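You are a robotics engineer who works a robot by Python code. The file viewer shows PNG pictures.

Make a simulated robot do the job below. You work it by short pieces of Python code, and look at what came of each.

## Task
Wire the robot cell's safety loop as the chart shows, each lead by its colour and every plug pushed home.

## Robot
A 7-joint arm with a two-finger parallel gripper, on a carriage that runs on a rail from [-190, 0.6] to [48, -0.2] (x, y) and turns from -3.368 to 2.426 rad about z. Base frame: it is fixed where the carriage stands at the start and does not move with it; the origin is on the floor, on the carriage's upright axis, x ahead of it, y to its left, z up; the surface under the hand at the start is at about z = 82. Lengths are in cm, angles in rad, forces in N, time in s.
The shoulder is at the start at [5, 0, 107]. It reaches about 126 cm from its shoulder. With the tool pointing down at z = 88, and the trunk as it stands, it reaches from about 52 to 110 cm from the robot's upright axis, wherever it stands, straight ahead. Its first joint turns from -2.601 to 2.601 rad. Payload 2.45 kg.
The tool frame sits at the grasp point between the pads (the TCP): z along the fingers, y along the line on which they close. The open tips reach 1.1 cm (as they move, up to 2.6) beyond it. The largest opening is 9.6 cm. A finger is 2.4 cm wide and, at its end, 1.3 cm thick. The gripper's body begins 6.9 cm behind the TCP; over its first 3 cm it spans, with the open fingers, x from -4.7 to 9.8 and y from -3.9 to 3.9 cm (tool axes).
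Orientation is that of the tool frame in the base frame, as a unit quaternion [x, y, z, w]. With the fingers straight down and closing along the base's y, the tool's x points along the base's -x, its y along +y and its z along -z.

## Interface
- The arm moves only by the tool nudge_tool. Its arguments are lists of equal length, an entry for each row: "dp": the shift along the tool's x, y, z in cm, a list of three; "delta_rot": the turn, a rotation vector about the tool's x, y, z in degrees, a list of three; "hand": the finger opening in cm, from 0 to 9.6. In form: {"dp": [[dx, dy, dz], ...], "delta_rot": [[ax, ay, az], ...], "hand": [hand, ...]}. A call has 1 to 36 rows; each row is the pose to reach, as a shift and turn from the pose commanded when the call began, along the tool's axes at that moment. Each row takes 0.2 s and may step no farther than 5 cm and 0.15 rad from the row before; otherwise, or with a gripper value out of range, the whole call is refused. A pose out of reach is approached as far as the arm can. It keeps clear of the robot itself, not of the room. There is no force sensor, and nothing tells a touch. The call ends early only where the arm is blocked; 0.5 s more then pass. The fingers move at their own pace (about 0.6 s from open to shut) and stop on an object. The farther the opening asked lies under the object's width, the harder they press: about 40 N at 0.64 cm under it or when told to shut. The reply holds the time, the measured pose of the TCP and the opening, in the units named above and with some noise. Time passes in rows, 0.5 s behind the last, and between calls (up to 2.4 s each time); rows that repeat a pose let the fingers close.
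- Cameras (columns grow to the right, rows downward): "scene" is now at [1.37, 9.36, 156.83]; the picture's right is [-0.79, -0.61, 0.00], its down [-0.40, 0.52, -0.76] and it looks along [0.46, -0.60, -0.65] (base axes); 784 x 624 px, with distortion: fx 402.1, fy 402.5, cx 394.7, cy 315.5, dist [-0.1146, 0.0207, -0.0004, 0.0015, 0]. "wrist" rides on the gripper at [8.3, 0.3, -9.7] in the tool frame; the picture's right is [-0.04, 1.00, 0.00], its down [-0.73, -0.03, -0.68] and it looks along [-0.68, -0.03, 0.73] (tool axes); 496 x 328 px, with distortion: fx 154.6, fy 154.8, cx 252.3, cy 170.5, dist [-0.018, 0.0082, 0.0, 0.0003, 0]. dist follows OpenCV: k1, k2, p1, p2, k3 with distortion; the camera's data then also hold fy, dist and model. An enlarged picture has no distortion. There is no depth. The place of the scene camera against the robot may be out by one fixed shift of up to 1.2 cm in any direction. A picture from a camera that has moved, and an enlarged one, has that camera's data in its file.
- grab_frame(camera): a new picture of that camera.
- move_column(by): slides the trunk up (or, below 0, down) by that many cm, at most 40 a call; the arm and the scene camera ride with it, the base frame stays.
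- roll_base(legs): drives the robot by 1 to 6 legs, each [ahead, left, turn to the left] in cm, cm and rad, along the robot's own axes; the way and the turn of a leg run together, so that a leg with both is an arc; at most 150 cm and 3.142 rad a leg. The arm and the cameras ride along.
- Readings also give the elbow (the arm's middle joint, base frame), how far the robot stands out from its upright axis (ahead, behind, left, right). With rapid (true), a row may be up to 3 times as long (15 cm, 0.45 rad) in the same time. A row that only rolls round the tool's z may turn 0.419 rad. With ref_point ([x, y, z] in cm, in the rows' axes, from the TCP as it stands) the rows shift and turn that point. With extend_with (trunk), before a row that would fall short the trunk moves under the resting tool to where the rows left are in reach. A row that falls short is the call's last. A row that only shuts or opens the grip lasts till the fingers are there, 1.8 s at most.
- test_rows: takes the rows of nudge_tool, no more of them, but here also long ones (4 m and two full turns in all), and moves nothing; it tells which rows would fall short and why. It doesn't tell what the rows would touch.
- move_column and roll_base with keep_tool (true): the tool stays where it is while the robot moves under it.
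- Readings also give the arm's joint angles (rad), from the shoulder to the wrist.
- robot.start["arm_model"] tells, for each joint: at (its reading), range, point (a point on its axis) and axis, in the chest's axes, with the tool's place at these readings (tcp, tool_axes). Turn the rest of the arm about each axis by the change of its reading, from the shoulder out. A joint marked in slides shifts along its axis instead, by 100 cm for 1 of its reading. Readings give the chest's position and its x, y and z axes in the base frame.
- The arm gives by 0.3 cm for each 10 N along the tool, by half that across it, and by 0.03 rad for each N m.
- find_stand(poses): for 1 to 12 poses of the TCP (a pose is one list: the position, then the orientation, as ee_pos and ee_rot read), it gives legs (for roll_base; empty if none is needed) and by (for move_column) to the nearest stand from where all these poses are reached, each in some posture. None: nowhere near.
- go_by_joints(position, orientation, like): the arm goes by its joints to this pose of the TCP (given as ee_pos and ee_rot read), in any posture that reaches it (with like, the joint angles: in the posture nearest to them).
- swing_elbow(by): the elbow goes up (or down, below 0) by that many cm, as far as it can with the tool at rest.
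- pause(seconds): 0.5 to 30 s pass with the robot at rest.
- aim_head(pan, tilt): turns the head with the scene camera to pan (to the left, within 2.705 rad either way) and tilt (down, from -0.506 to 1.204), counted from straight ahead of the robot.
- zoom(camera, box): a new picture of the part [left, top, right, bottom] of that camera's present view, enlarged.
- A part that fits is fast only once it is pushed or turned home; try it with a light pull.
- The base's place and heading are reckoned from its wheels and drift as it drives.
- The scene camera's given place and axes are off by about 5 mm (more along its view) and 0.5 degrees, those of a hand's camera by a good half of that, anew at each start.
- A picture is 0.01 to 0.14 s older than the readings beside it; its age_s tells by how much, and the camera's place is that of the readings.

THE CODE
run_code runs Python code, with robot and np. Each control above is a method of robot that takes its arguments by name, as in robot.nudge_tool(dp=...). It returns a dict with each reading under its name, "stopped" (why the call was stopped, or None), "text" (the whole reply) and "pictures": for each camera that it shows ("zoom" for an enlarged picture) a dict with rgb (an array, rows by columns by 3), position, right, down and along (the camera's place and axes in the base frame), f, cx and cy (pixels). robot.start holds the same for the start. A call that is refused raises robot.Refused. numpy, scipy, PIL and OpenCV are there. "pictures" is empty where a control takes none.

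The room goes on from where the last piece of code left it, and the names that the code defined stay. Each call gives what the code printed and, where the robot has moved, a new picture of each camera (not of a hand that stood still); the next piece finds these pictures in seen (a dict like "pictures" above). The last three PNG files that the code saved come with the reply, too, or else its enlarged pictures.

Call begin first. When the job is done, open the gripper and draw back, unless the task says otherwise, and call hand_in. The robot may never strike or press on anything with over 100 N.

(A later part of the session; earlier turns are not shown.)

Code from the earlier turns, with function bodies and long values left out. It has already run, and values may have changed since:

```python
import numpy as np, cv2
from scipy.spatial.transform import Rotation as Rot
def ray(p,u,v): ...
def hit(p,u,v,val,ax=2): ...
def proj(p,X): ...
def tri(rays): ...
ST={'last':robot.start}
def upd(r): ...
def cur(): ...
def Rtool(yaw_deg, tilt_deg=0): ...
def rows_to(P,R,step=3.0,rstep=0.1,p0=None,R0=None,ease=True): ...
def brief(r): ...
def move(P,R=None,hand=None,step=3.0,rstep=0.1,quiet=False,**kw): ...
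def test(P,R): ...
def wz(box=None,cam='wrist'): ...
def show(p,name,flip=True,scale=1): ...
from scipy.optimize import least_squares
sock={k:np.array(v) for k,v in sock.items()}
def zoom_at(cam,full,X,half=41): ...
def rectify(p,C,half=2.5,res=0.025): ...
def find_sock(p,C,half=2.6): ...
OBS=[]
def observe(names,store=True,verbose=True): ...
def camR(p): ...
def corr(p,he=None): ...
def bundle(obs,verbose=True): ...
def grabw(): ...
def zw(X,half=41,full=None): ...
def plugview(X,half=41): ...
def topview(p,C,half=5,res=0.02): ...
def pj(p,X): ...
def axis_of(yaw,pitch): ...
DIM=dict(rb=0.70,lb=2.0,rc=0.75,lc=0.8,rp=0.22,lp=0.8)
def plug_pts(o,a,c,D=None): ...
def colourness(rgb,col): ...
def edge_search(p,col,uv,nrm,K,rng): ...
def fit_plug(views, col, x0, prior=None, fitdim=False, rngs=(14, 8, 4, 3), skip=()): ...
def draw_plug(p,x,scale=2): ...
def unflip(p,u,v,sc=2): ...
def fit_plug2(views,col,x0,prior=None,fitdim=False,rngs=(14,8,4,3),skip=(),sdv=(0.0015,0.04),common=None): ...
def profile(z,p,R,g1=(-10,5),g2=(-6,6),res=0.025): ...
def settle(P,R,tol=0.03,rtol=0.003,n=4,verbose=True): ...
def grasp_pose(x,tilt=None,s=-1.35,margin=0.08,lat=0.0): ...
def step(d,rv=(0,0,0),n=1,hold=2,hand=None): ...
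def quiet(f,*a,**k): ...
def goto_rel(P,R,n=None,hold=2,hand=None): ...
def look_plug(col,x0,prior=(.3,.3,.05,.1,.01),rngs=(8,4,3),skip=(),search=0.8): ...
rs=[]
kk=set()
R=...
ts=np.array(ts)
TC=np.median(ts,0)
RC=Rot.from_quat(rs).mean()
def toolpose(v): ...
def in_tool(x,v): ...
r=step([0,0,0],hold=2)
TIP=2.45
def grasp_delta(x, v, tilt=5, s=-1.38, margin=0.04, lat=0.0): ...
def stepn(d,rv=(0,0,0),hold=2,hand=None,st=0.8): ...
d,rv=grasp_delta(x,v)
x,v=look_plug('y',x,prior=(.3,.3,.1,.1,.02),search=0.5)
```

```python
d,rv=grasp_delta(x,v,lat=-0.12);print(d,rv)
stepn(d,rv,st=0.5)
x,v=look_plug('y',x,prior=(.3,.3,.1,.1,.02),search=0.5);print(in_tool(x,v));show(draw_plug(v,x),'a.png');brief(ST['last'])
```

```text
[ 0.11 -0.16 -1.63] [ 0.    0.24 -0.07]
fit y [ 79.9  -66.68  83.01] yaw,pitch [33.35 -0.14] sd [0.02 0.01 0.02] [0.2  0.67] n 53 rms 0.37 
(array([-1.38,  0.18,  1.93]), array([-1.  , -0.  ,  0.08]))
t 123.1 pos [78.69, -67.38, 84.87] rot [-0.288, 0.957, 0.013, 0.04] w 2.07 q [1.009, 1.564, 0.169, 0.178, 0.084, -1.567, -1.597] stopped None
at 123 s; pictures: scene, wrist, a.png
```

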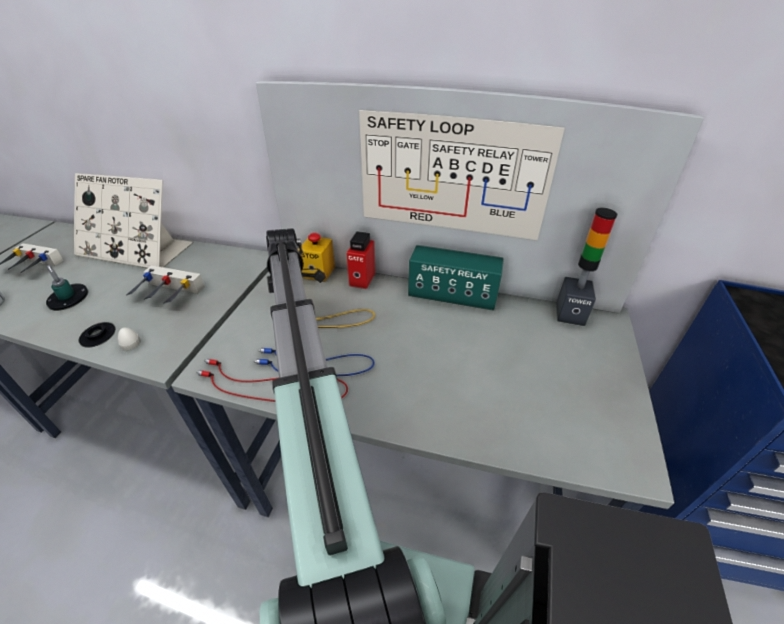

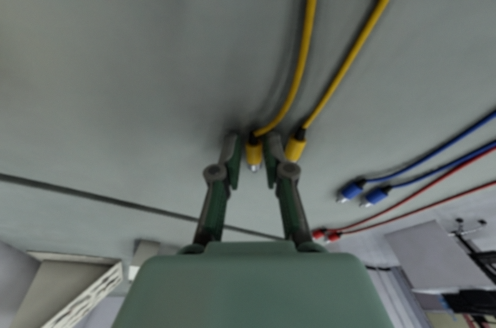

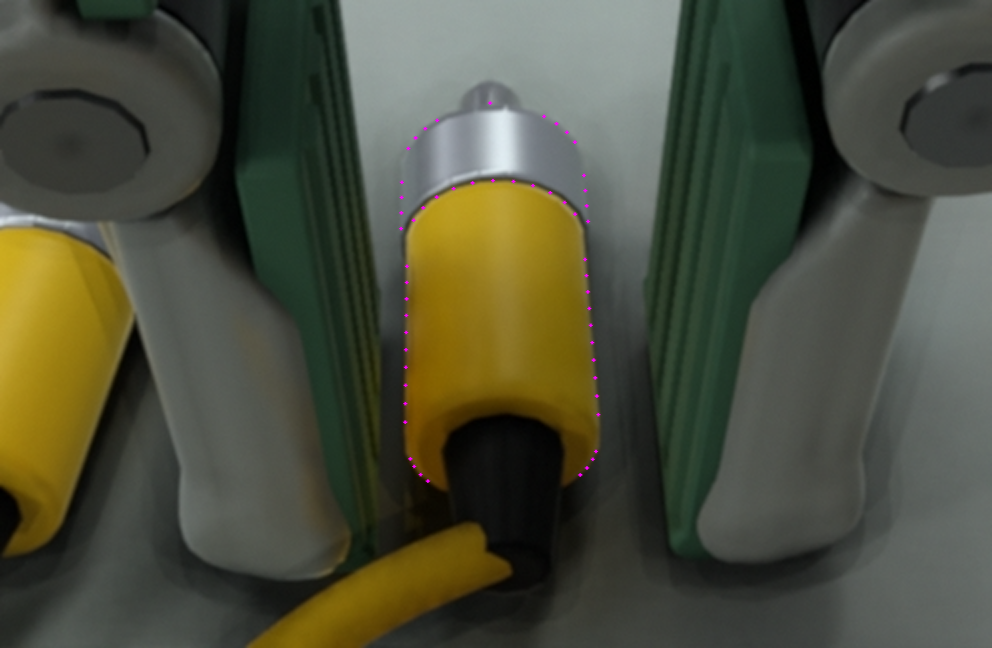

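```python
def close():
    for h in(1.6,1.2,0.6): r=step([0,0,0],hold=1,hand=h)
    r=step([0,0,0],hold=1);print('width',r['width'])
def x_from_tool(v,H):
    p,R=toolpose(v);o=p+R.apply(H[0]);a=R.apply(H[1]);return np.r_[o,np.arctan2(a[1],a[0]),np.arcsin(a[2])]
def held(col,H,verbose=True):
    full=grabw();x0=x_from_tool(full,H);v=zw(x0[:3]-axis_of(*x0[3:5])*0.3,41,full);x0=x_from_tool(v,H)
    x=(fit_plug if verbose else lambda *a,**k:quiet(fit_plug,*a,**k))([v],col,x0,prior=[.3,.3,.3,.1,.1],rngs=(12,6,3,3));H=in_tool(x,v)
    if verbose: print('held',np.round(H[0],2),'axis tilt %.1f yaw %.1f'%(np.degrees(np.arcsin(H[1][2])),np.degrees(np.arcsin(H[1][1]))))
    return H,x,v
H=in_tool(x,v)
p,R=cur();step(R.apply([0,0.1,0]),hold=0)
close();H=(H[0]*[1,0,1],H[1]);H,x,v=held('y',H)
stepn([0,0,5],st=1.0);H,x,v=held('y',H);show(draw_plug(v,x),'a.png')
```

```text
width 1.42
fit y [ 80.01 -66.56  82.93] yaw,pitch [33.15  3.54] sd [0.03 0.02 0.03] [0.25 1.23] n 55 rms 0.84 
held [-1.45  0.04  2.  ] axis tilt 1.2 yaw -0.2
fit y [ 79.93 -66.5   88.03] yaw,pitch [33.13  4.76] sd [0.03 0.02 0.03] [0.26 1.18] n 55 rms 0.82 
held [-1.54  0.04  2.08] axis tilt 0.0 yaw -0.3
at 128 s; pictures: scene, wrist, a.png
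```

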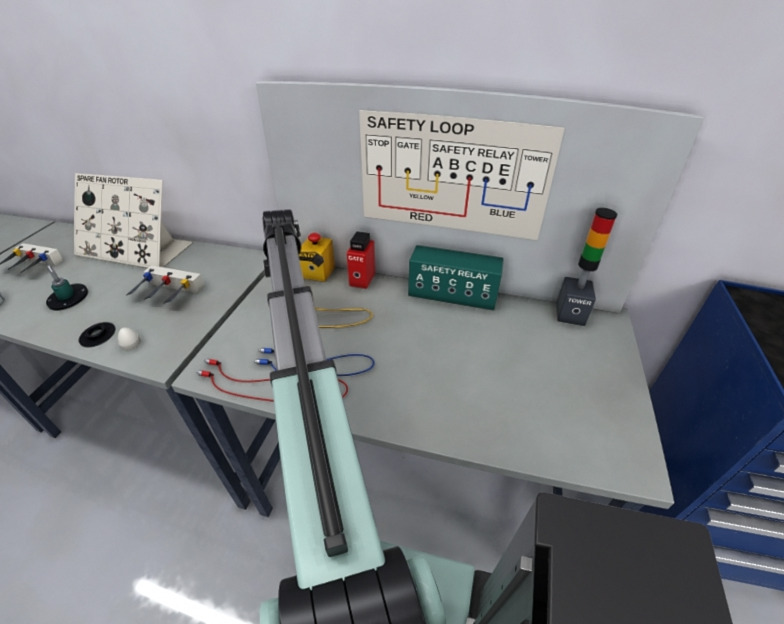

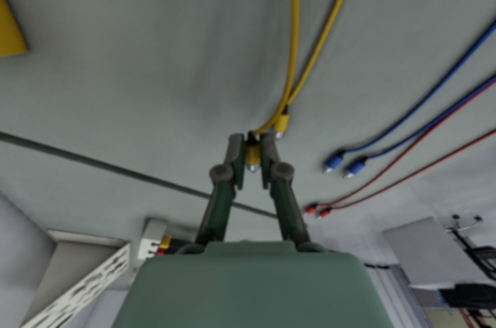

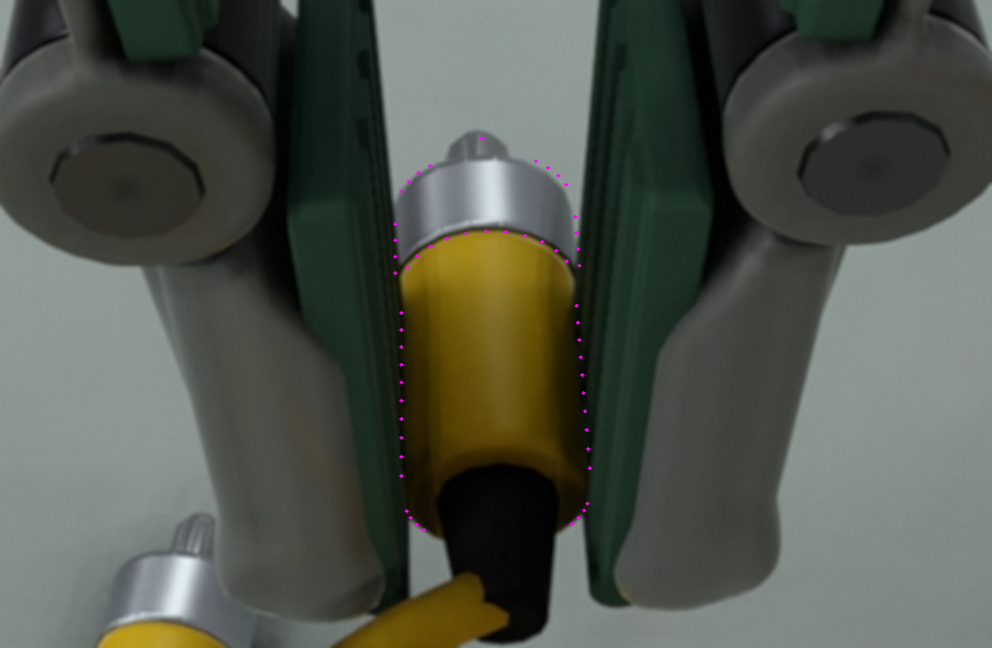

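```python
def ref_shot():
    return corr(robot.zoom(camera='wrist',box=[211,125,293,179])['pictures']['zoom'])
def tilt_axis(t): return np.array([-np.cos(np.radians(t)),0,np.sin(np.radians(t))])
H=(np.array([-1.39,0.04,1.94]),tilt_axis(4.3));REF=ref_shot()
LT=DIM['lc']+0.85   # origin to pin tip
def ins_pose(name,H,gap,roll=0,S=None):
    # pose with pin tip 'gap' in front of the socket face, plug along -y
    R0=Rtool(-90,0);a=R0.apply(H[1]);t=np.array([0,-1.,0]);ax=np.cross(a,t)
    R=Rot.from_rotvec(ax/np.linalg.norm(ax)*np.arcsin(np.linalg.norm(ax)))*R0 if np.linalg.norm(ax)>1e-9 else R0
    R=Rot.from_rotvec([0,np.radians(roll),0])*R
    o=(sock[name] if S is None else S)+np.array([0,gap+LT,0])
    return o-R.apply(H[0]),R
move([68,-69,91],Rtool(-10,5),step=2,rstep=0.08,quiet=True)
move([52,-73,91],Rtool(-80,5),step=2,rstep=0.08,quiet=True)
P,R=ins_pose('A',H,3.0);move(P,R,step=1.5);step([0,0,0],hold=1)
v=ref_shot();show(np.hstack([REF['rgb'],v['rgb']]),'a.png',True,1.5)
show(zw(sock['A'],70),'b.png',True,2)
```

```text
t 136.0 pos [45.2, -79.92, 88.94] rot [0.707, 0.706, -0.028, 0.03] w 1.42 q [1.431, 1.614, 0.161, 0.168, -0.009, -1.532, 0.136] stopped None
at 136 s; pictures: scene, wrist, a.png, b.png
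```

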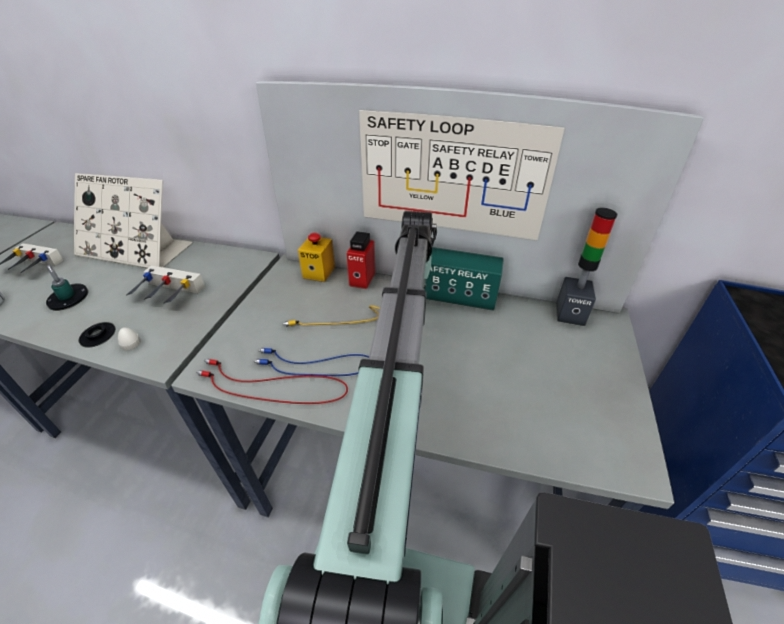

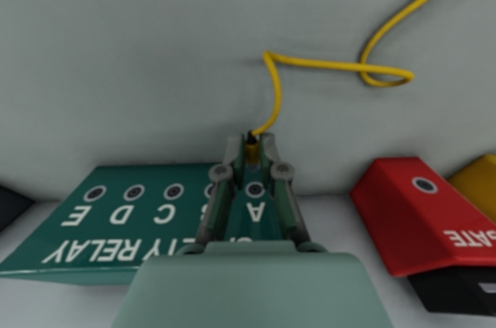

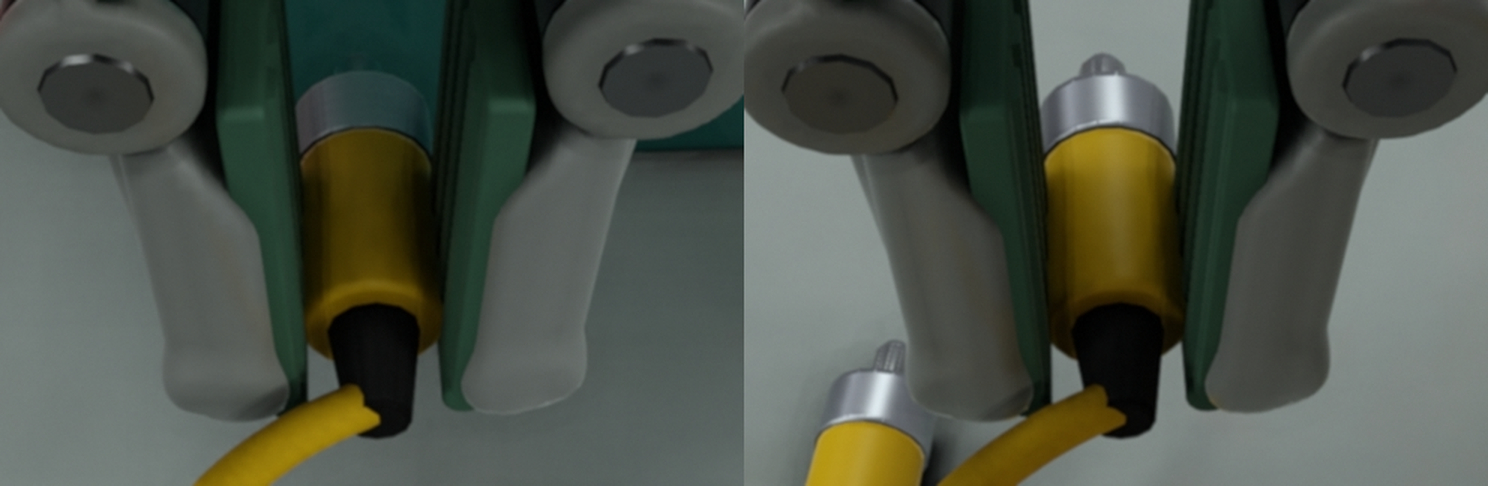

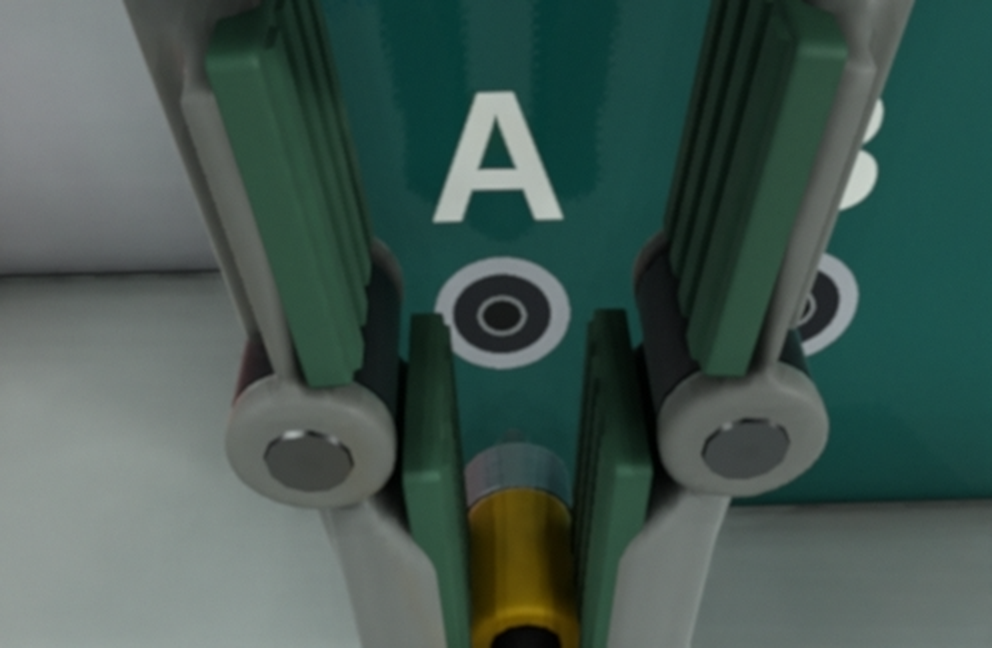

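```python
def find_inner(p,C,half=1.3,rmax=0.62):
    im,g=rectify(p,C,half);gray=im.astype(np.float32).mean(2)
    n=int(rmax/0.025)+1;yy,xx=np.mgrid[-n:n+1,-n:n+1]*0.025;rr=np.hypot(xx,yy)
    T=np.where(rr<0.32,0.05,np.where(rr<0.39,0.6,0.22)).astype(np.float32);T=cv2.GaussianBlur(T,(0,0),1.0);M=(rr<rmax).astype(np.float32)
    res=np.nan_to_num(cv2.matchTemplate(gray,T,cv2.TM_CCOEFF_NORMED,mask=M),nan=0,posinf=0,neginf=0)
    j,i=np.unravel_index(res.argmax(),res.shape);di=dj=0
    if 0<i<res.shape[1]-1 and 0<j<res.shape[0]-1:
        di=0.5*(res[j,i-1]-res[j,i+1])/(res[j,i-1]-2*res[j,i]+res[j,i+1]);dj=0.5*(res[j-1,i]-res[j+1,i])/(res[j-1,i]-2*res[j,i]+res[j+1,i])
    return np.array([C[0]-(g[0]+(i+di+n)*0.025),C[1],C[2]-(g[0]+(j+dj+n)*0.025)]),res[j,i]
USED=set()
def localize(target,verbose=True):
    full=grabw();M=[]
    for n in sock:
        if n in USED or np.linalg.norm(sock[n]-full['position'])>(40 if n!=target else 99): continue
        z=zoom_at('wrist',full,sock[n])
        if z is None: continue
        z=corr(z);X,s,sc,im=find_sock(z,sock[n],half=1.8)
        if s<0.93 and n==target: X,s=find_inner(z,sock[n]);ok=s>0.7
        else: ok=s>=0.93
        if ok: M.append((n,z,pj(z,X)[0],X,s))
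    v=M[0][1] if M else full
    def res(e):
        q=corr(v,e);out=[e[:3]/0.002,e[3:]/0.07]
        for n,z,uv,X,s in M:
            z2=dict(z);z2.update({k:q[k] for k in('position','right','down','along')});out.append((pj(z2,sock[n])[0]-uv)/(0.5 if n==target else 1.2))
        return np.concatenate(out)
    s=least_squares(res,np.zeros(6),x_scale='jac');q=corr(v,s.x)
    if verbose: print('  seen',[(m[0],round(float(m[4]),2)) for m in M],'corr',s.x[3:],np.degrees(s.x[:3]),'cost %.1f'%s.cost)
    return toolpose(q)
def pin_err(name,H,pose):
    p,R=pose;tip=p+R.apply(H[0]+LT*H[1]);a=R.apply(H[1]);e=tip-sock[name]
    print('  pin dx %.2f gap %.2f dz %.2f  axis yaw %.1f pitch %.1f'%(e[0],e[1],e[2],np.degrees(a[0]),np.degrees(a[2])));return e
def servo(name,H,gap,roll=0,pose=None,st=0.6):
    pose=pose or localize(name,False);P,R=ins_pose(name,H,gap,roll)
    rv=np.degrees((R*pose[1].inv()).as_rotvec())
    if np.linalg.norm(rv)<0.4: rv=rv*0;P=sock[name]+[0,gap,0]-pose[1].apply(H[0]+LT*H[1])
    stepn(P-pose[0],rv,hold=3,st=st);pose=localize(name);e=pin_err(name,H,pose);return pose,e
pose=localize('A');pin_err('A',H,pose)
pose,e=servo('A',H,1.5,pose=pose)
pose,e=servo('A',H,0.7,pose=pose)
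def enh(im,g=0.55): return (255*(im/255.)**g).astype(np.uint8)
show(enh(zw(sock['A'],41)['rgb']),'a.png',True,2)
```

```text
seen [('GATE', 0.96), ('A', 0.91), ('C', 0.97), ('D', 0.97), ('E', 0.97)] corr [ 0.14 -0.02  0.15] [ 0.03  0.08 -0.05] cost 5.0
  pin dx -0.14 gap 3.08 dz -0.01  axis yaw 0.1 pitch 0.3
  seen [('GATE', 0.96), ('A', 0.9), ('C', 0.97), ('D', 0.97), ('E', 0.97)] corr [ 0.07 -0.    0.01] [ 0.    0.06 -0.03] cost 1.0
  pin dx 0.12 gap 1.50 dz 0.07  axis yaw 0.1 pitch 0.4
  seen [('GATE', 0.96), ('A', 0.85), ('C', 0.97), ('D', 0.96), ('E', 0.96)] corr [-0.04 -0.01 -0.09] [ 0.01  0.06 -0.05] cost 1.7
  pin dx 0.04 gap 0.72 dz 0.04  axis yaw 0.1 pitch -0.1
at 140 s; pictures: scene, wrist, a.png
```

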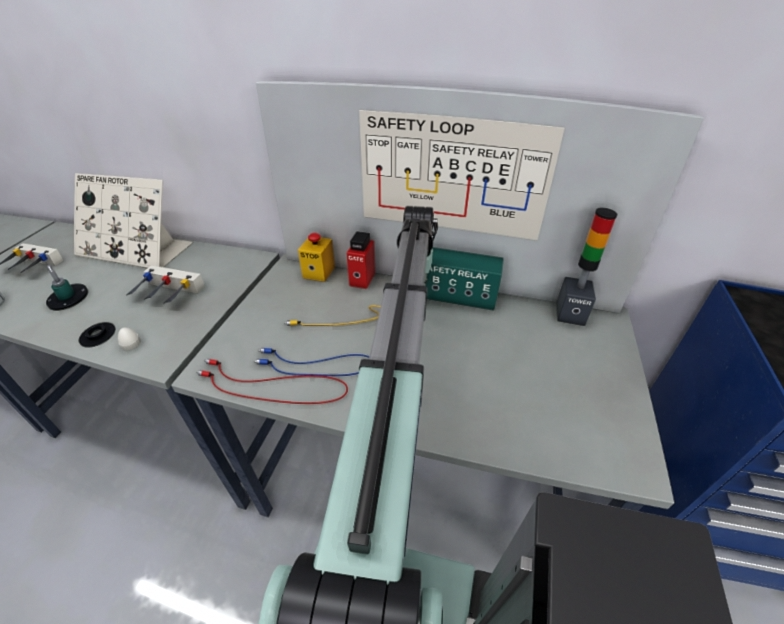

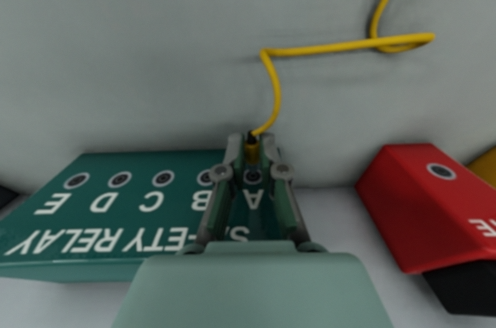

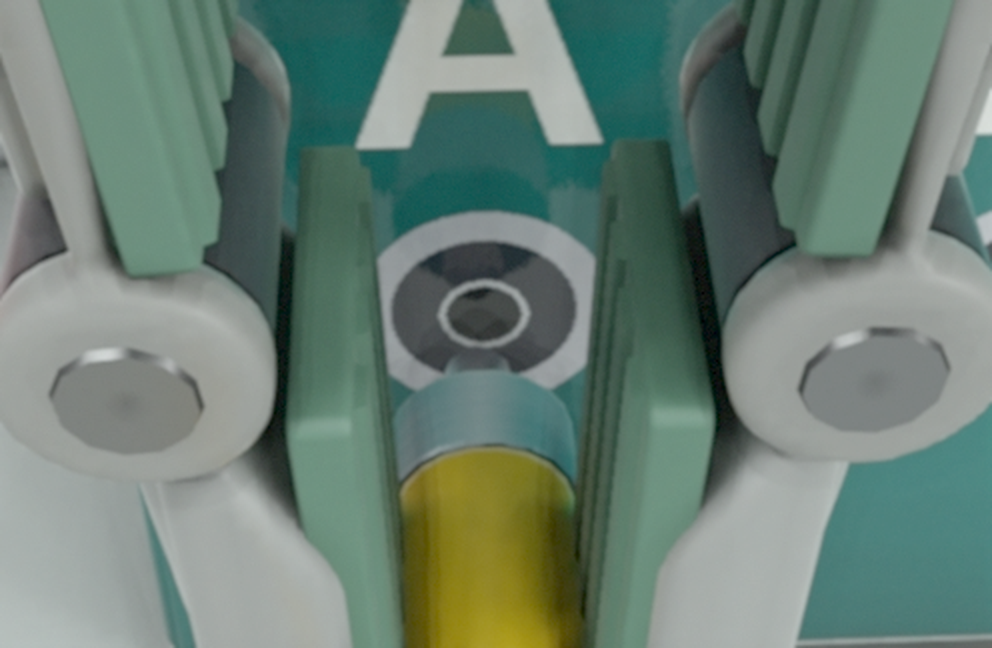

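```python
def overlay(v,H,name=None,scale=2,g=0.6):
    im=cv2.resize(enh(v['rgb'],g),None,fx=scale,fy=scale,interpolation=cv2.INTER_CUBIC);p,R=toolpose(v)
    for s in(-2.85,-1.955,0,DIM['lc'],LT-0.22,LT):
        q=pj(v,p+R.apply(H[0]+s*H[1]))[0];cv2.circle(im,tuple(int(a) for a in np.round(((q+0.5)*scale-0.5)*8)),10,(255,0,255),-1,cv2.LINE_AA,3)
    return im
def look_in(H,half=41):
    full=grabw();p,R=toolpose(full);return zw(p+R.apply(H[0]+0.4*H[1]),half,full)
H=(H[0]+[0,0.02,0],(H[1]+[0,0.02,0])/np.linalg.norm(H[1]+[0,0.02,0]))
a=overlay(look_in(H),H)
e=pin_err('A',H,pose)
stepn([-e[0],-0.55,-e[2]],hold=3,st=0.3);pose=localize('A');e=pin_err('A',H,pose)
b=overlay(look_in(H),H)
show(np.hstack([b[:,250:750],a[:,250:750]]),'a.png',True)
```

```text
pin dx 0.10 gap 0.72 dz 0.04  axis yaw 1.2 pitch -0.1
  seen [('GATE', 0.96), ('C', 0.97), ('D', 0.97), ('E', 0.96)] corr [ 0.07  0.03 -0.01] [-0.02  0.13  0.02] cost 1.3
  pin dx -0.03 gap 0.17 dz -0.09  axis yaw 1.2 pitch -0.2
at 141 s; pictures: scene, wrist, a.png
```

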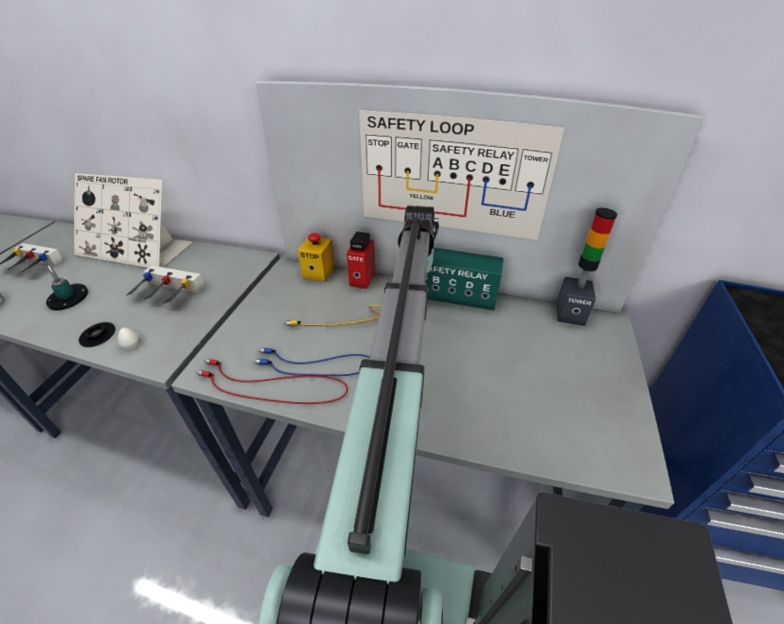

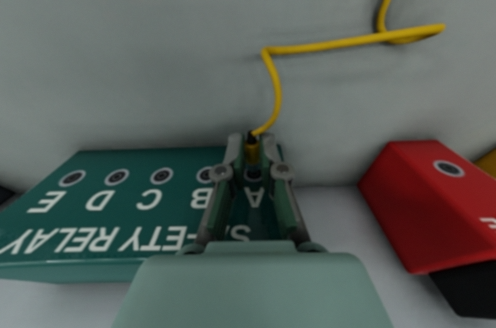

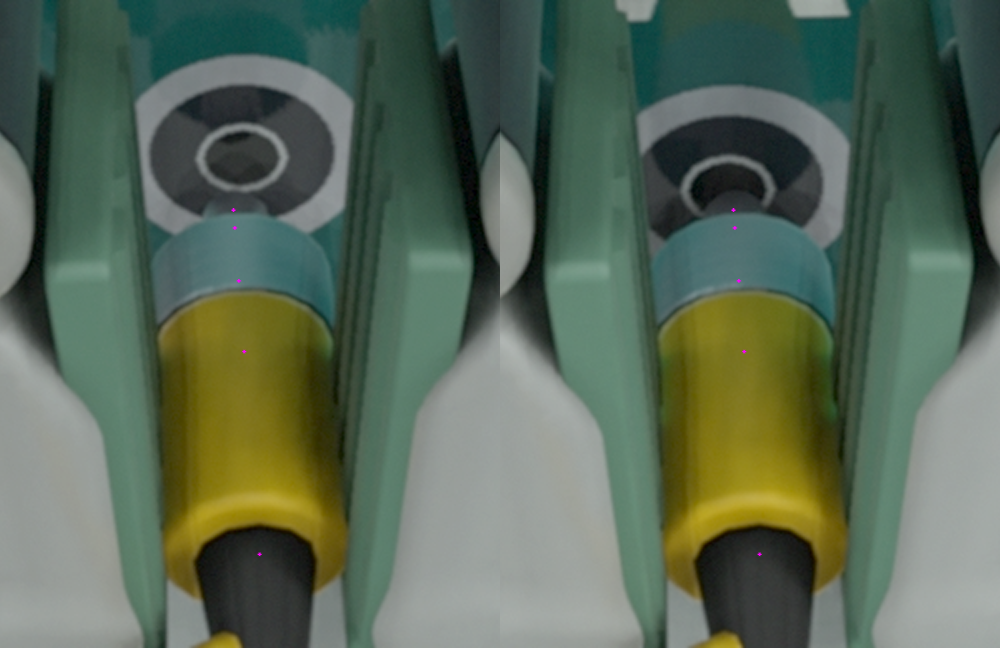

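```python
stepn([0.04,0,0.09],hold=1)
cmd=e[1];ims=[]
for dy in(0.4,0.35,0.3):
    stepn([0,-dy,0],hold=2,st=0.2);cmd-=dy;pose=localize('A',False);print('cmd gap %.2f'%cmd,end='');e=pin_err('A',H,pose);ims.append(overlay(look_in(H),H)[:,250:750])
show(np.hstack(ims[::-1]),'a.png',True)
```

```text
cmd gap -0.23  pin dx 0.04 gap -0.05 dz 0.03  axis yaw 1.3 pitch -0.3
cmd gap -0.58  pin dx 0.02 gap -0.20 dz 0.03  axis yaw 1.2 pitch -0.4
cmd gap -0.88  pin dx 0.04 gap -0.34 dz 0.03  axis yaw 1.2 pitch -0.8
at 145 s; pictures: scene, wrist, a.png
```

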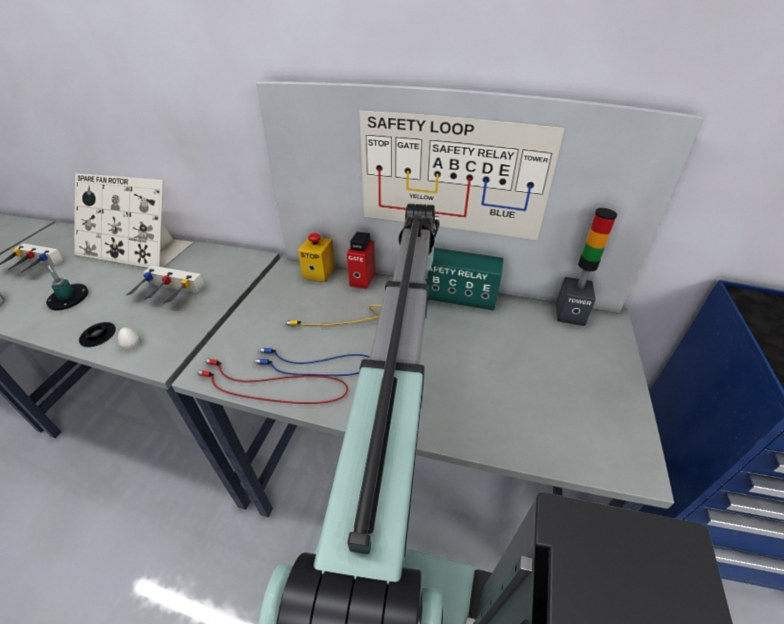

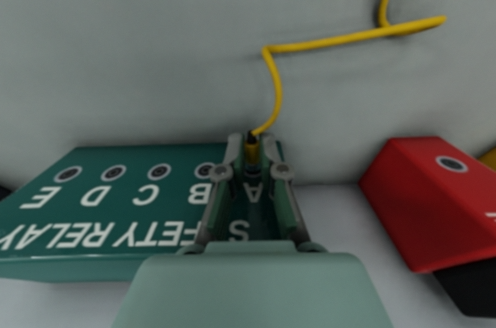

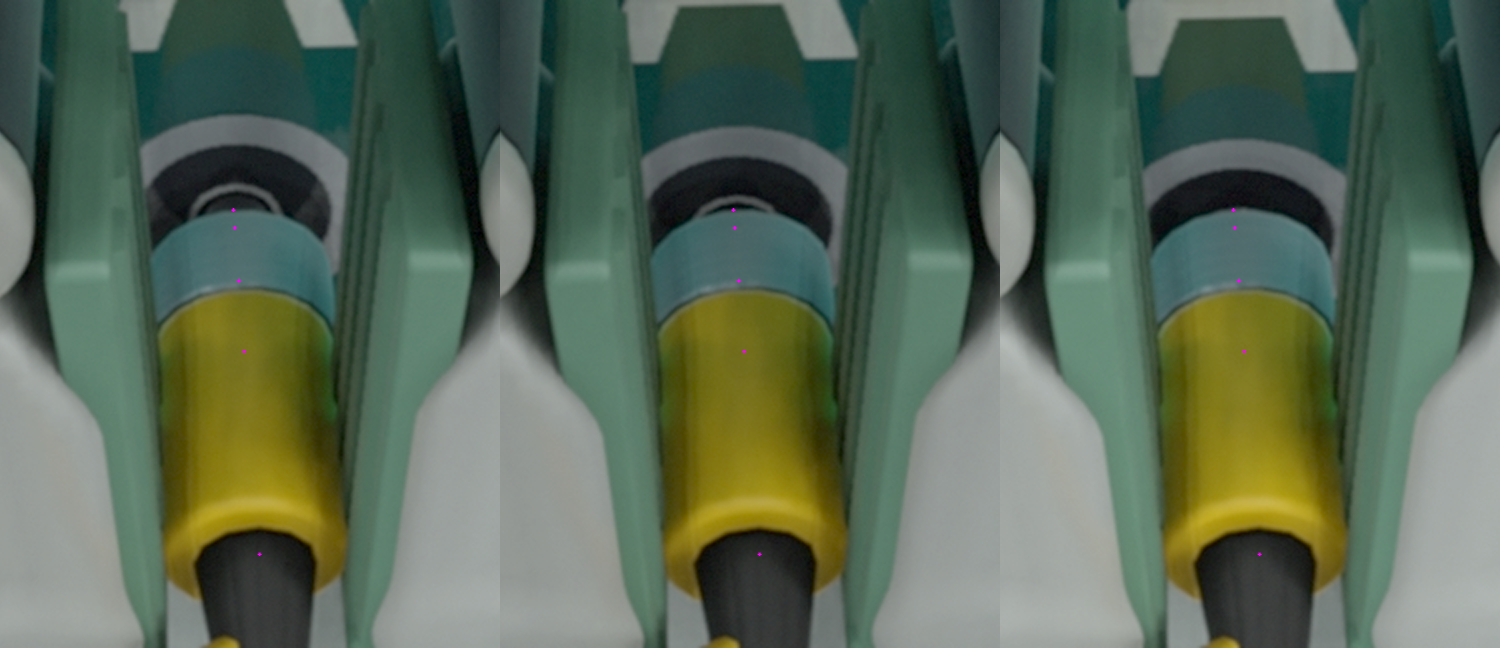

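```python
brief(ST['last']);r=upd(robot.pause(seconds=1.5));brief(r);pose=localize('A');e=pin_err('A',H,pose)
print(r['text'])
r=step([0,0,0],hold=3);brief(r);pose=localize('A');e=pin_err('A',H,pose)
print(ins_pose('A',H,cmd))
```

```text
t 144.5 pos [45.25, -83.31, 89.04] rot [0.706, 0.707, -0.022, 0.022] w 1.42 q [1.436, 1.614, 0.18, 0.188, -0.007, -1.553, 0.129] stopped None
t 146.2 pos [45.25, -83.31, 89.04] rot [0.706, 0.707, -0.022, 0.022] w 1.42 q [1.436, 1.614, 0.18, 0.188, -0.007, -1.553, 0.129] stopped None
  seen [('GATE', 0.96), ('C', 0.96), ('D', 0.96), ('E', 0.96)] corr [-0.04  0.02 -0.03] [-0.02  0.   -0.08] cost 0.7
  pin dx 0.04 gap -0.34 dz 0.03  axis yaw 1.2 pitch -0.8
t: 146.2
ee_pos: [45.25, -83.31, 89.04]
ee_rot: [0.706, 0.707, -0.022, 0.022]
width: 1.42
joint angles: [1.436, 1.614, 0.18, 0.188, -0.007, -1.553, 0.129]
elbow: [44.15, -72.07, 110.11]
trunk travel left (down, up): [-57.5, 13.5]
robot x, y, heading: [29.57, -0.19, -0.0]
stands out: [39.5, 240.5, 22.1, 87.5]
chest position: [29.47, 0.03, 107.03]
chest axes: [[1.0, -0.0036, 0.0], [0.0036, 1.0, -0.0008], [0.0, 0.0008, 1.0]]
head pan, tilt: [-1.3, 0.702]
t 147.1 pos [45.25, -83.31, 89.04] rot [0.706, 0.707, -0.022, 0.022] w 1.42 q [1.436, 1.614, 0.18, 0.188, -0.007, -1.553, 0.129] stopped None
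  seen [('GATE', 0.96), ('C', 0.96), ('D', 0.96), ('E', 0.96)] corr [-0.04  0.02 -0.03] [-0.02  0.   -0.09] cost 0.7
  pin dx 0.04 gap -0.34 dz 0.03  axis yaw 1.2 pitch -0.8
(array([ 45.38, -83.87,  88.89]), Rotation.from_matrix(array([[ 0.02,  1.  , -0.  ],
                            [ 1.  , -0.02, -0.07],
                            [-0.07,  0.  , -1.  ]])))
at 147 s; pictures: scene, wrist, 447_zoom.png, 448_zoom.png, 449_zoom.png
```

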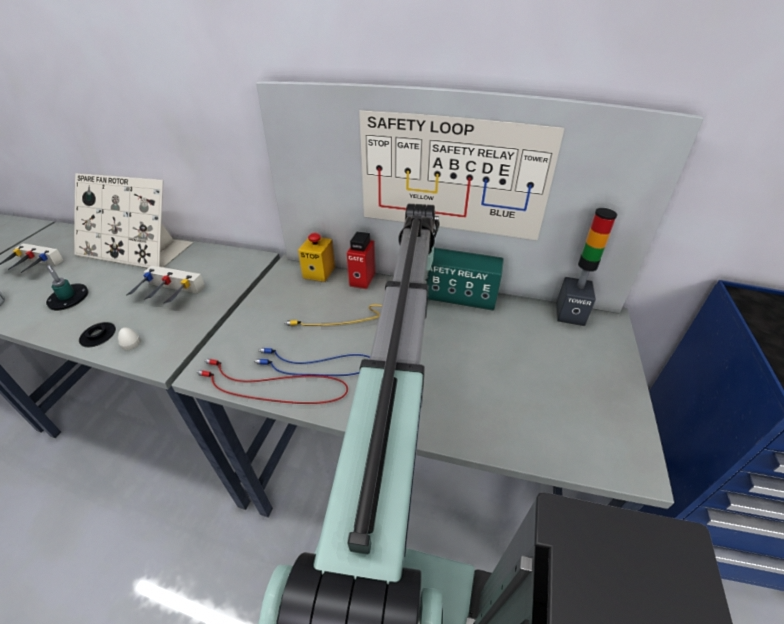

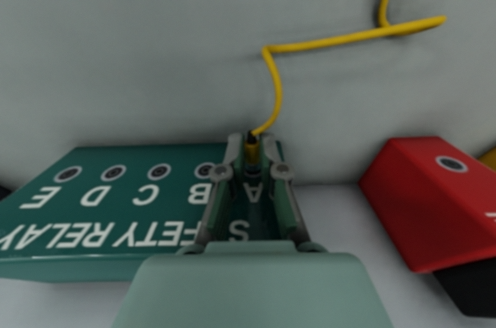

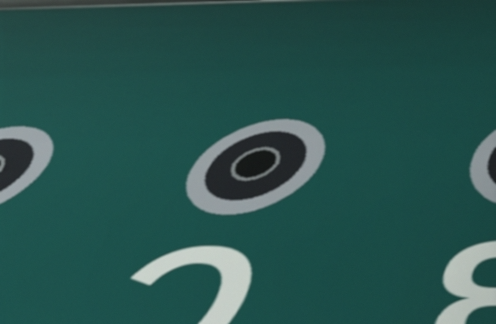

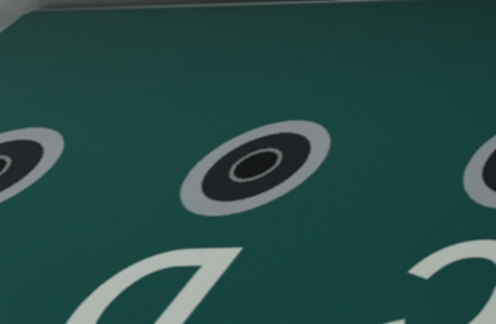

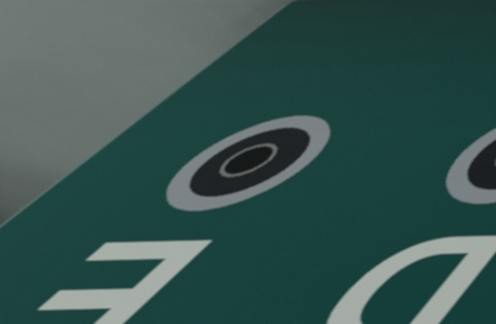

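```python
ims=[]
for dy in(0.2,0.2,0.2):
    r=stepn([0,-dy,0],hold=2,st=0.2);cmd-=dy;pose=localize('A',False);print('cmd gap %.2f'%cmd,r['joint angles'],end='');e=pin_err('A',H,pose);ims.append(overlay(look_in(H),H)[:,250:750])
    if e[1]-cmd>0.9: break
show(np.hstack(ims[::-1]),'a.png',True)
```

```text
cmd gap -1.08 [1.436, 1.613, 0.182, 0.188, -0.009, -1.548, 0.129]  pin dx 0.04 gap -0.68 dz 0.04  axis yaw 1.2 pitch -0.5
cmd gap -1.28 [1.436, 1.613, 0.183, 0.19, -0.007, -1.555, 0.129]  pin dx 0.03 gap -0.71 dz 0.04  axis yaw 1.2 pitch -0.9
cmd gap -1.48 [1.436, 1.613, 0.183, 0.19, -0.007, -1.559, 0.129]  pin dx 0.03 gap -0.72 dz 0.04  axis yaw 1.2 pitch -1.1
at 150 s; pictures: scene, wrist, a.png
```

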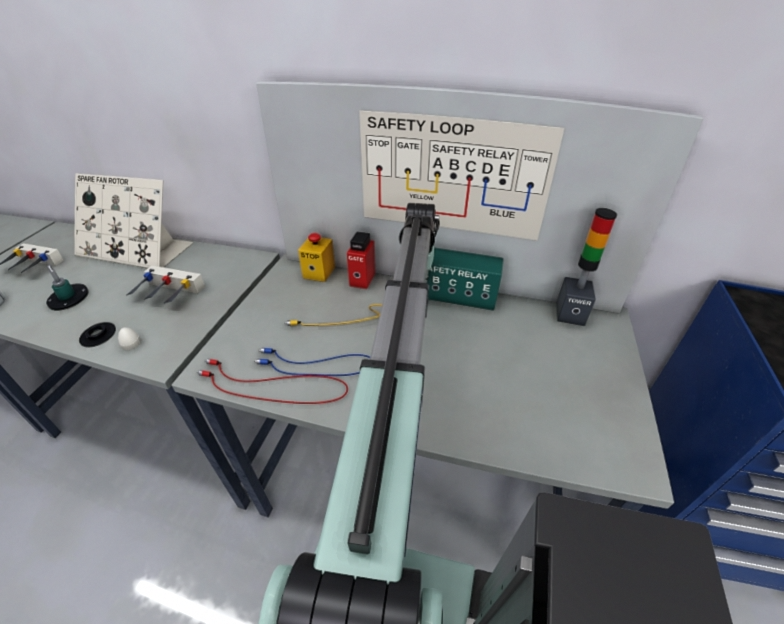

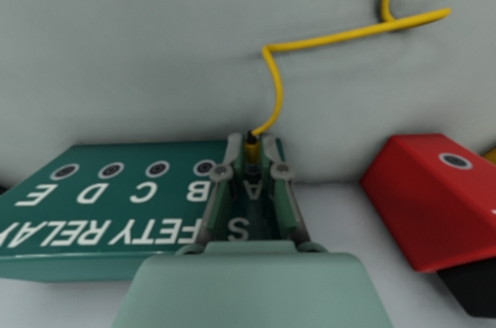

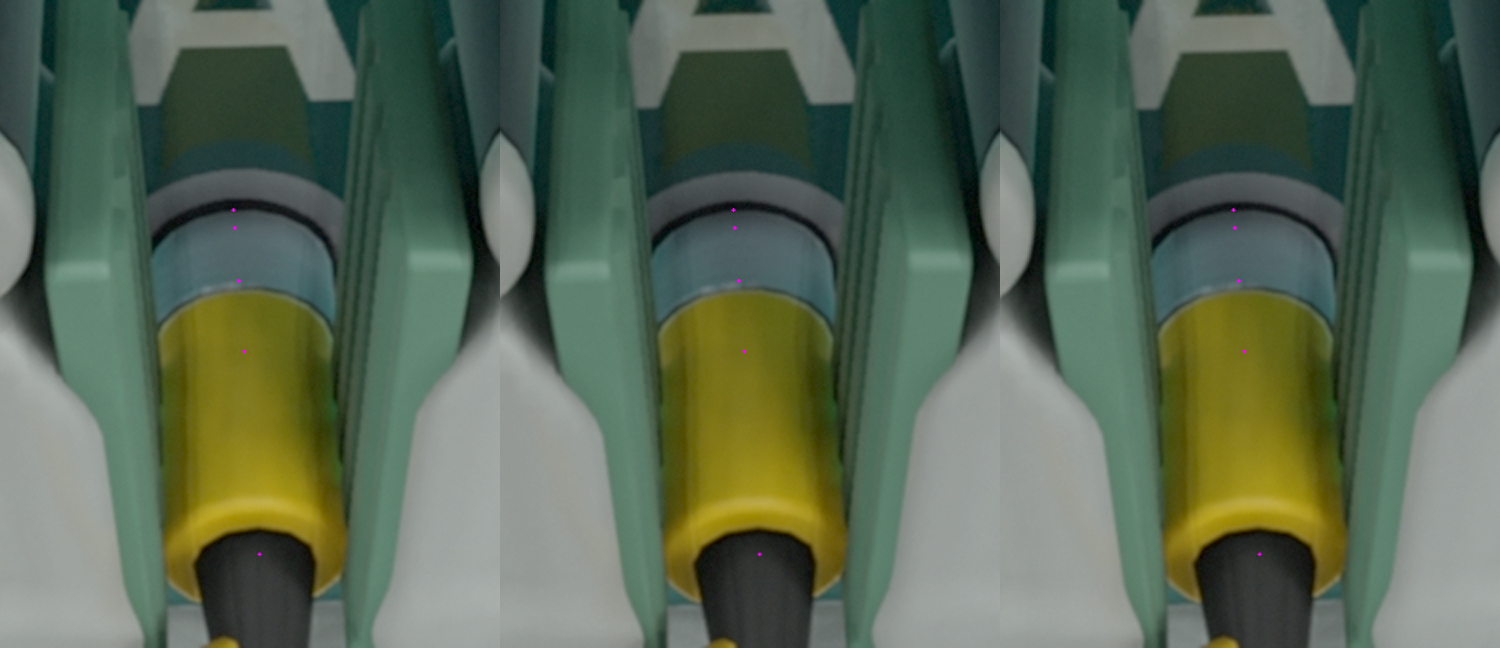

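```python
ims=[]
for tgt in(-1.68,-0.72,-0.5,-1.3,-0.75):
    r=stepn([0,tgt-cmd,0],hold=2,st=0.25);cmd=tgt;pose=localize('A',False);print('cmd gap %.2f'%cmd,r['joint angles'],end='');e=pin_err('A',H,pose);ims.append(overlay(look_in(H),H)[:,330:670])
show(np.hstack(ims[::-1]),'a.png',True)
```

```text
cmd gap -1.68 [1.436, 1.613, 0.183, 0.192, -0.007, -1.566, 0.129]  pin dx 0.03 gap -0.72 dz 0.04  axis yaw 1.2 pitch -1.5
cmd gap -0.72 [1.436, 1.614, 0.182, 0.188, -0.01, -1.543, 0.129]  pin dx 0.04 gap -0.71 dz 0.05  axis yaw 1.3 pitch -0.2
cmd gap -0.50 [1.435, 1.614, 0.18, 0.187, -0.012, -1.536, 0.129]  pin dx 0.02 gap -0.70 dz 0.05  axis yaw 1.3 pitch 0.3
cmd gap -1.30 [1.436, 1.613, 0.183, 0.19, -0.01, -1.555, 0.129]  pin dx 0.03 gap -0.71 dz 0.04  axis yaw 1.3 pitch -0.9
cmd gap -0.75 [1.436, 1.614, 0.182, 0.188, -0.01, -1.545, 0.129]  pin dx 0.04 gap -0.71 dz 0.04  axis yaw 1.3 pitch -0.4
at 155 s; pictures: scene, wrist, a.png
```

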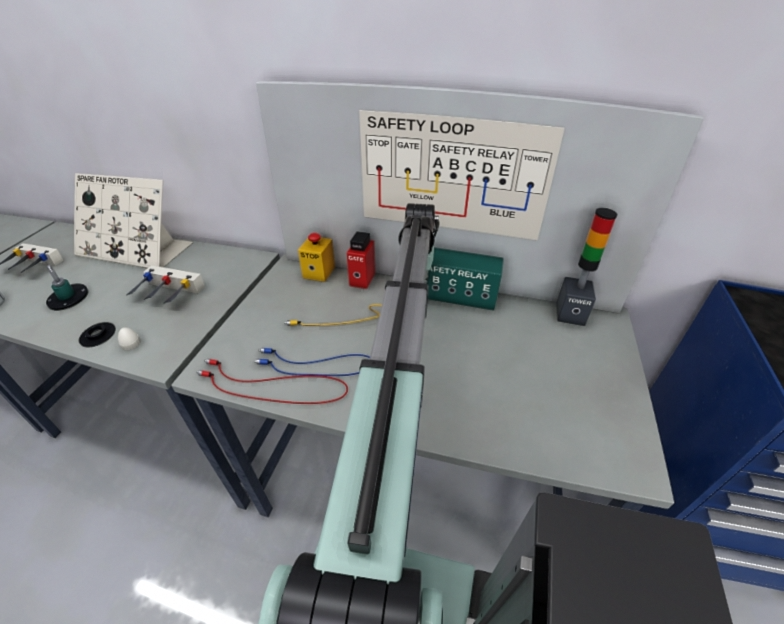

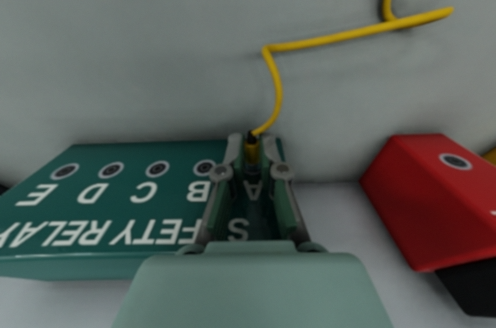

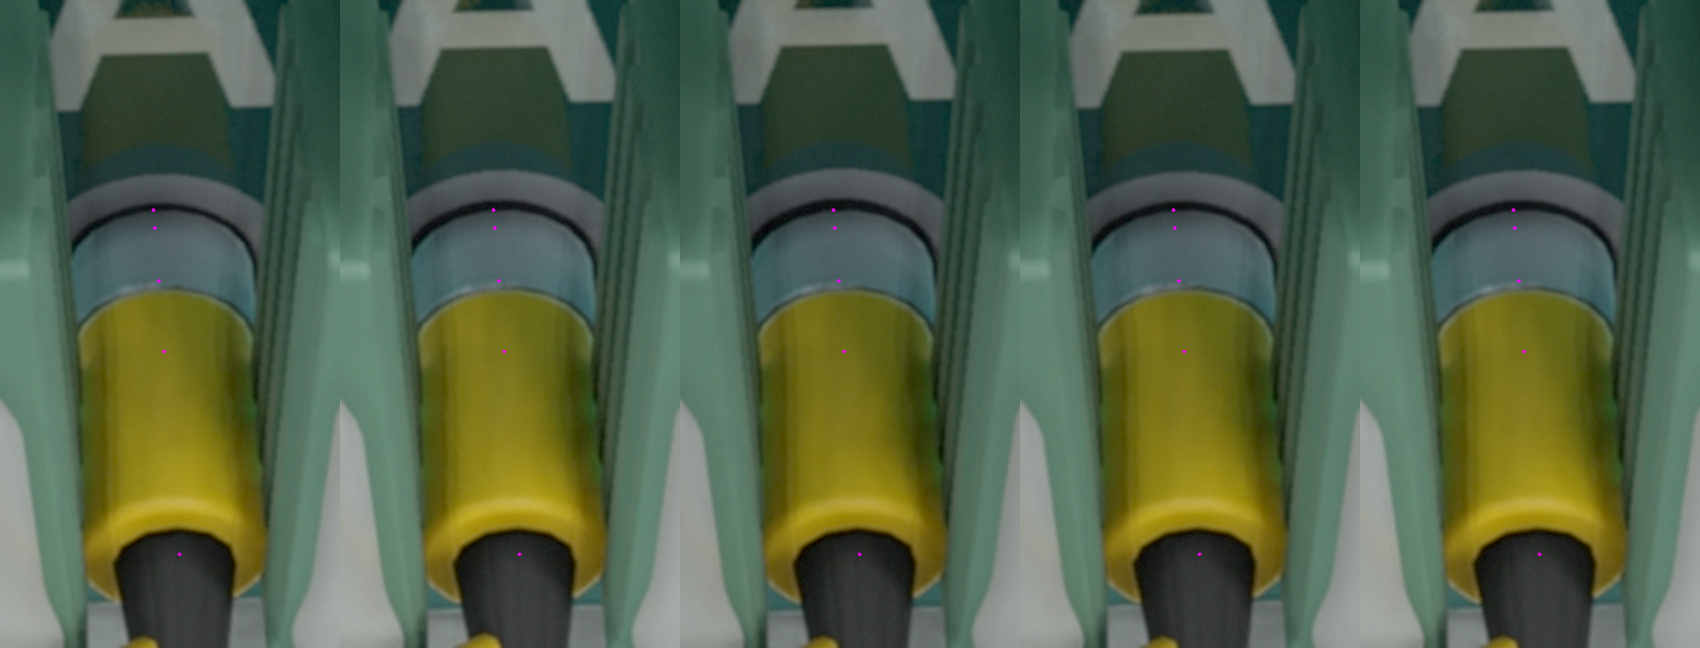

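```python
step([0,0,0],hold=3,hand=2.1);stepn([0,0,4],st=0.7);USED.add('A')
move([46,-78,97],Rtool(-90,0),quiet=True)
move([50,-78,95],Rtool(-160,0),quiet=True);step([0,0,0],hold=1)
v=zw(sock['A']+[0,1.5,0],41);show(enh(v['rgb'],0.7),'a.png',True,2)
xa=fit_plug([v],'y',np.r_[sock['A']+[0,0.8,0],-np.pi/2,0],prior=[.2,.3,.2,.05,.05],rngs=(12,6,3));print(xa[:3]-sock['A'])
```

```text
fit y [ 45.56 -85.41  87.1 ] yaw,pitch [-88.5    2.93] sd [0.1  0.09 0.16] [1.43 1.98] n 18 rms 0.69 
[0.15 0.75 0.05]
at 163 s; pictures: scene, wrist, a.png
```

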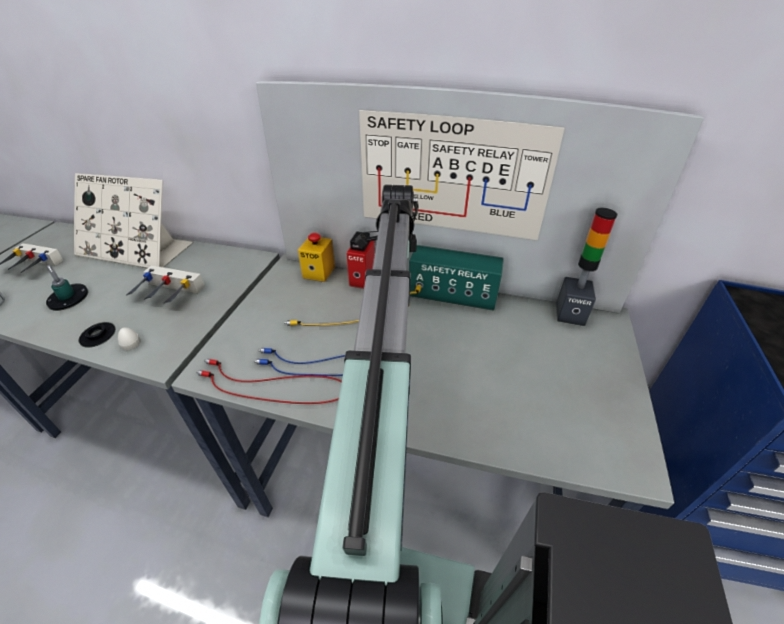

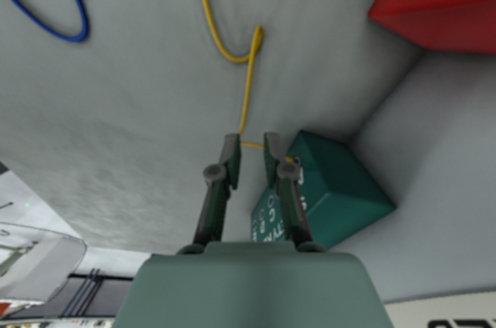

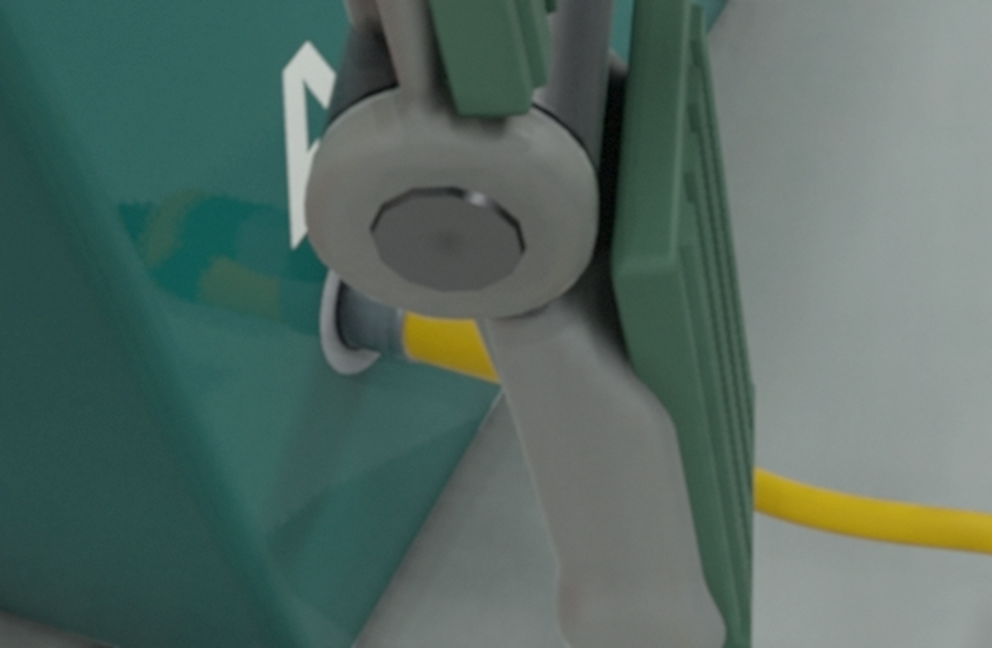

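```python
move([41,-80,96],Rtool(-175,0),quiet=True);step([0,0,0],hold=1)
v=zw(sock['A']+[0,1.5,0],41)
xa=fit_plug([v],'y',np.r_[sock['A']+[0,0.8,0],-np.pi/2,0],prior=[.2,.3,.05,.05,.05],rngs=(12,6,3));print(xa[:3]-sock['A'])
show(enh(v['rgb'],0.7),'a.png',True,2)
move([52,-70,98],Rtool(-90,20),quiet=True)
move([73,-70,96],Rtool(-90,35),quiet=True,hand=6);step([0,0,0],hold=1)
G1=zw([72,-88,91],85);show(G1,'b.png',True,2)
```

```text
fit y [ 45.43 -85.23  87.16] yaw,pitch [-90.02  -0.13] sd [0.01 0.01 0.04] [0.35 0.96] n 52 rms 0.78 
[0.01 0.93 0.11]
at 171 s; pictures: scene, wrist, a.png, b.png
```

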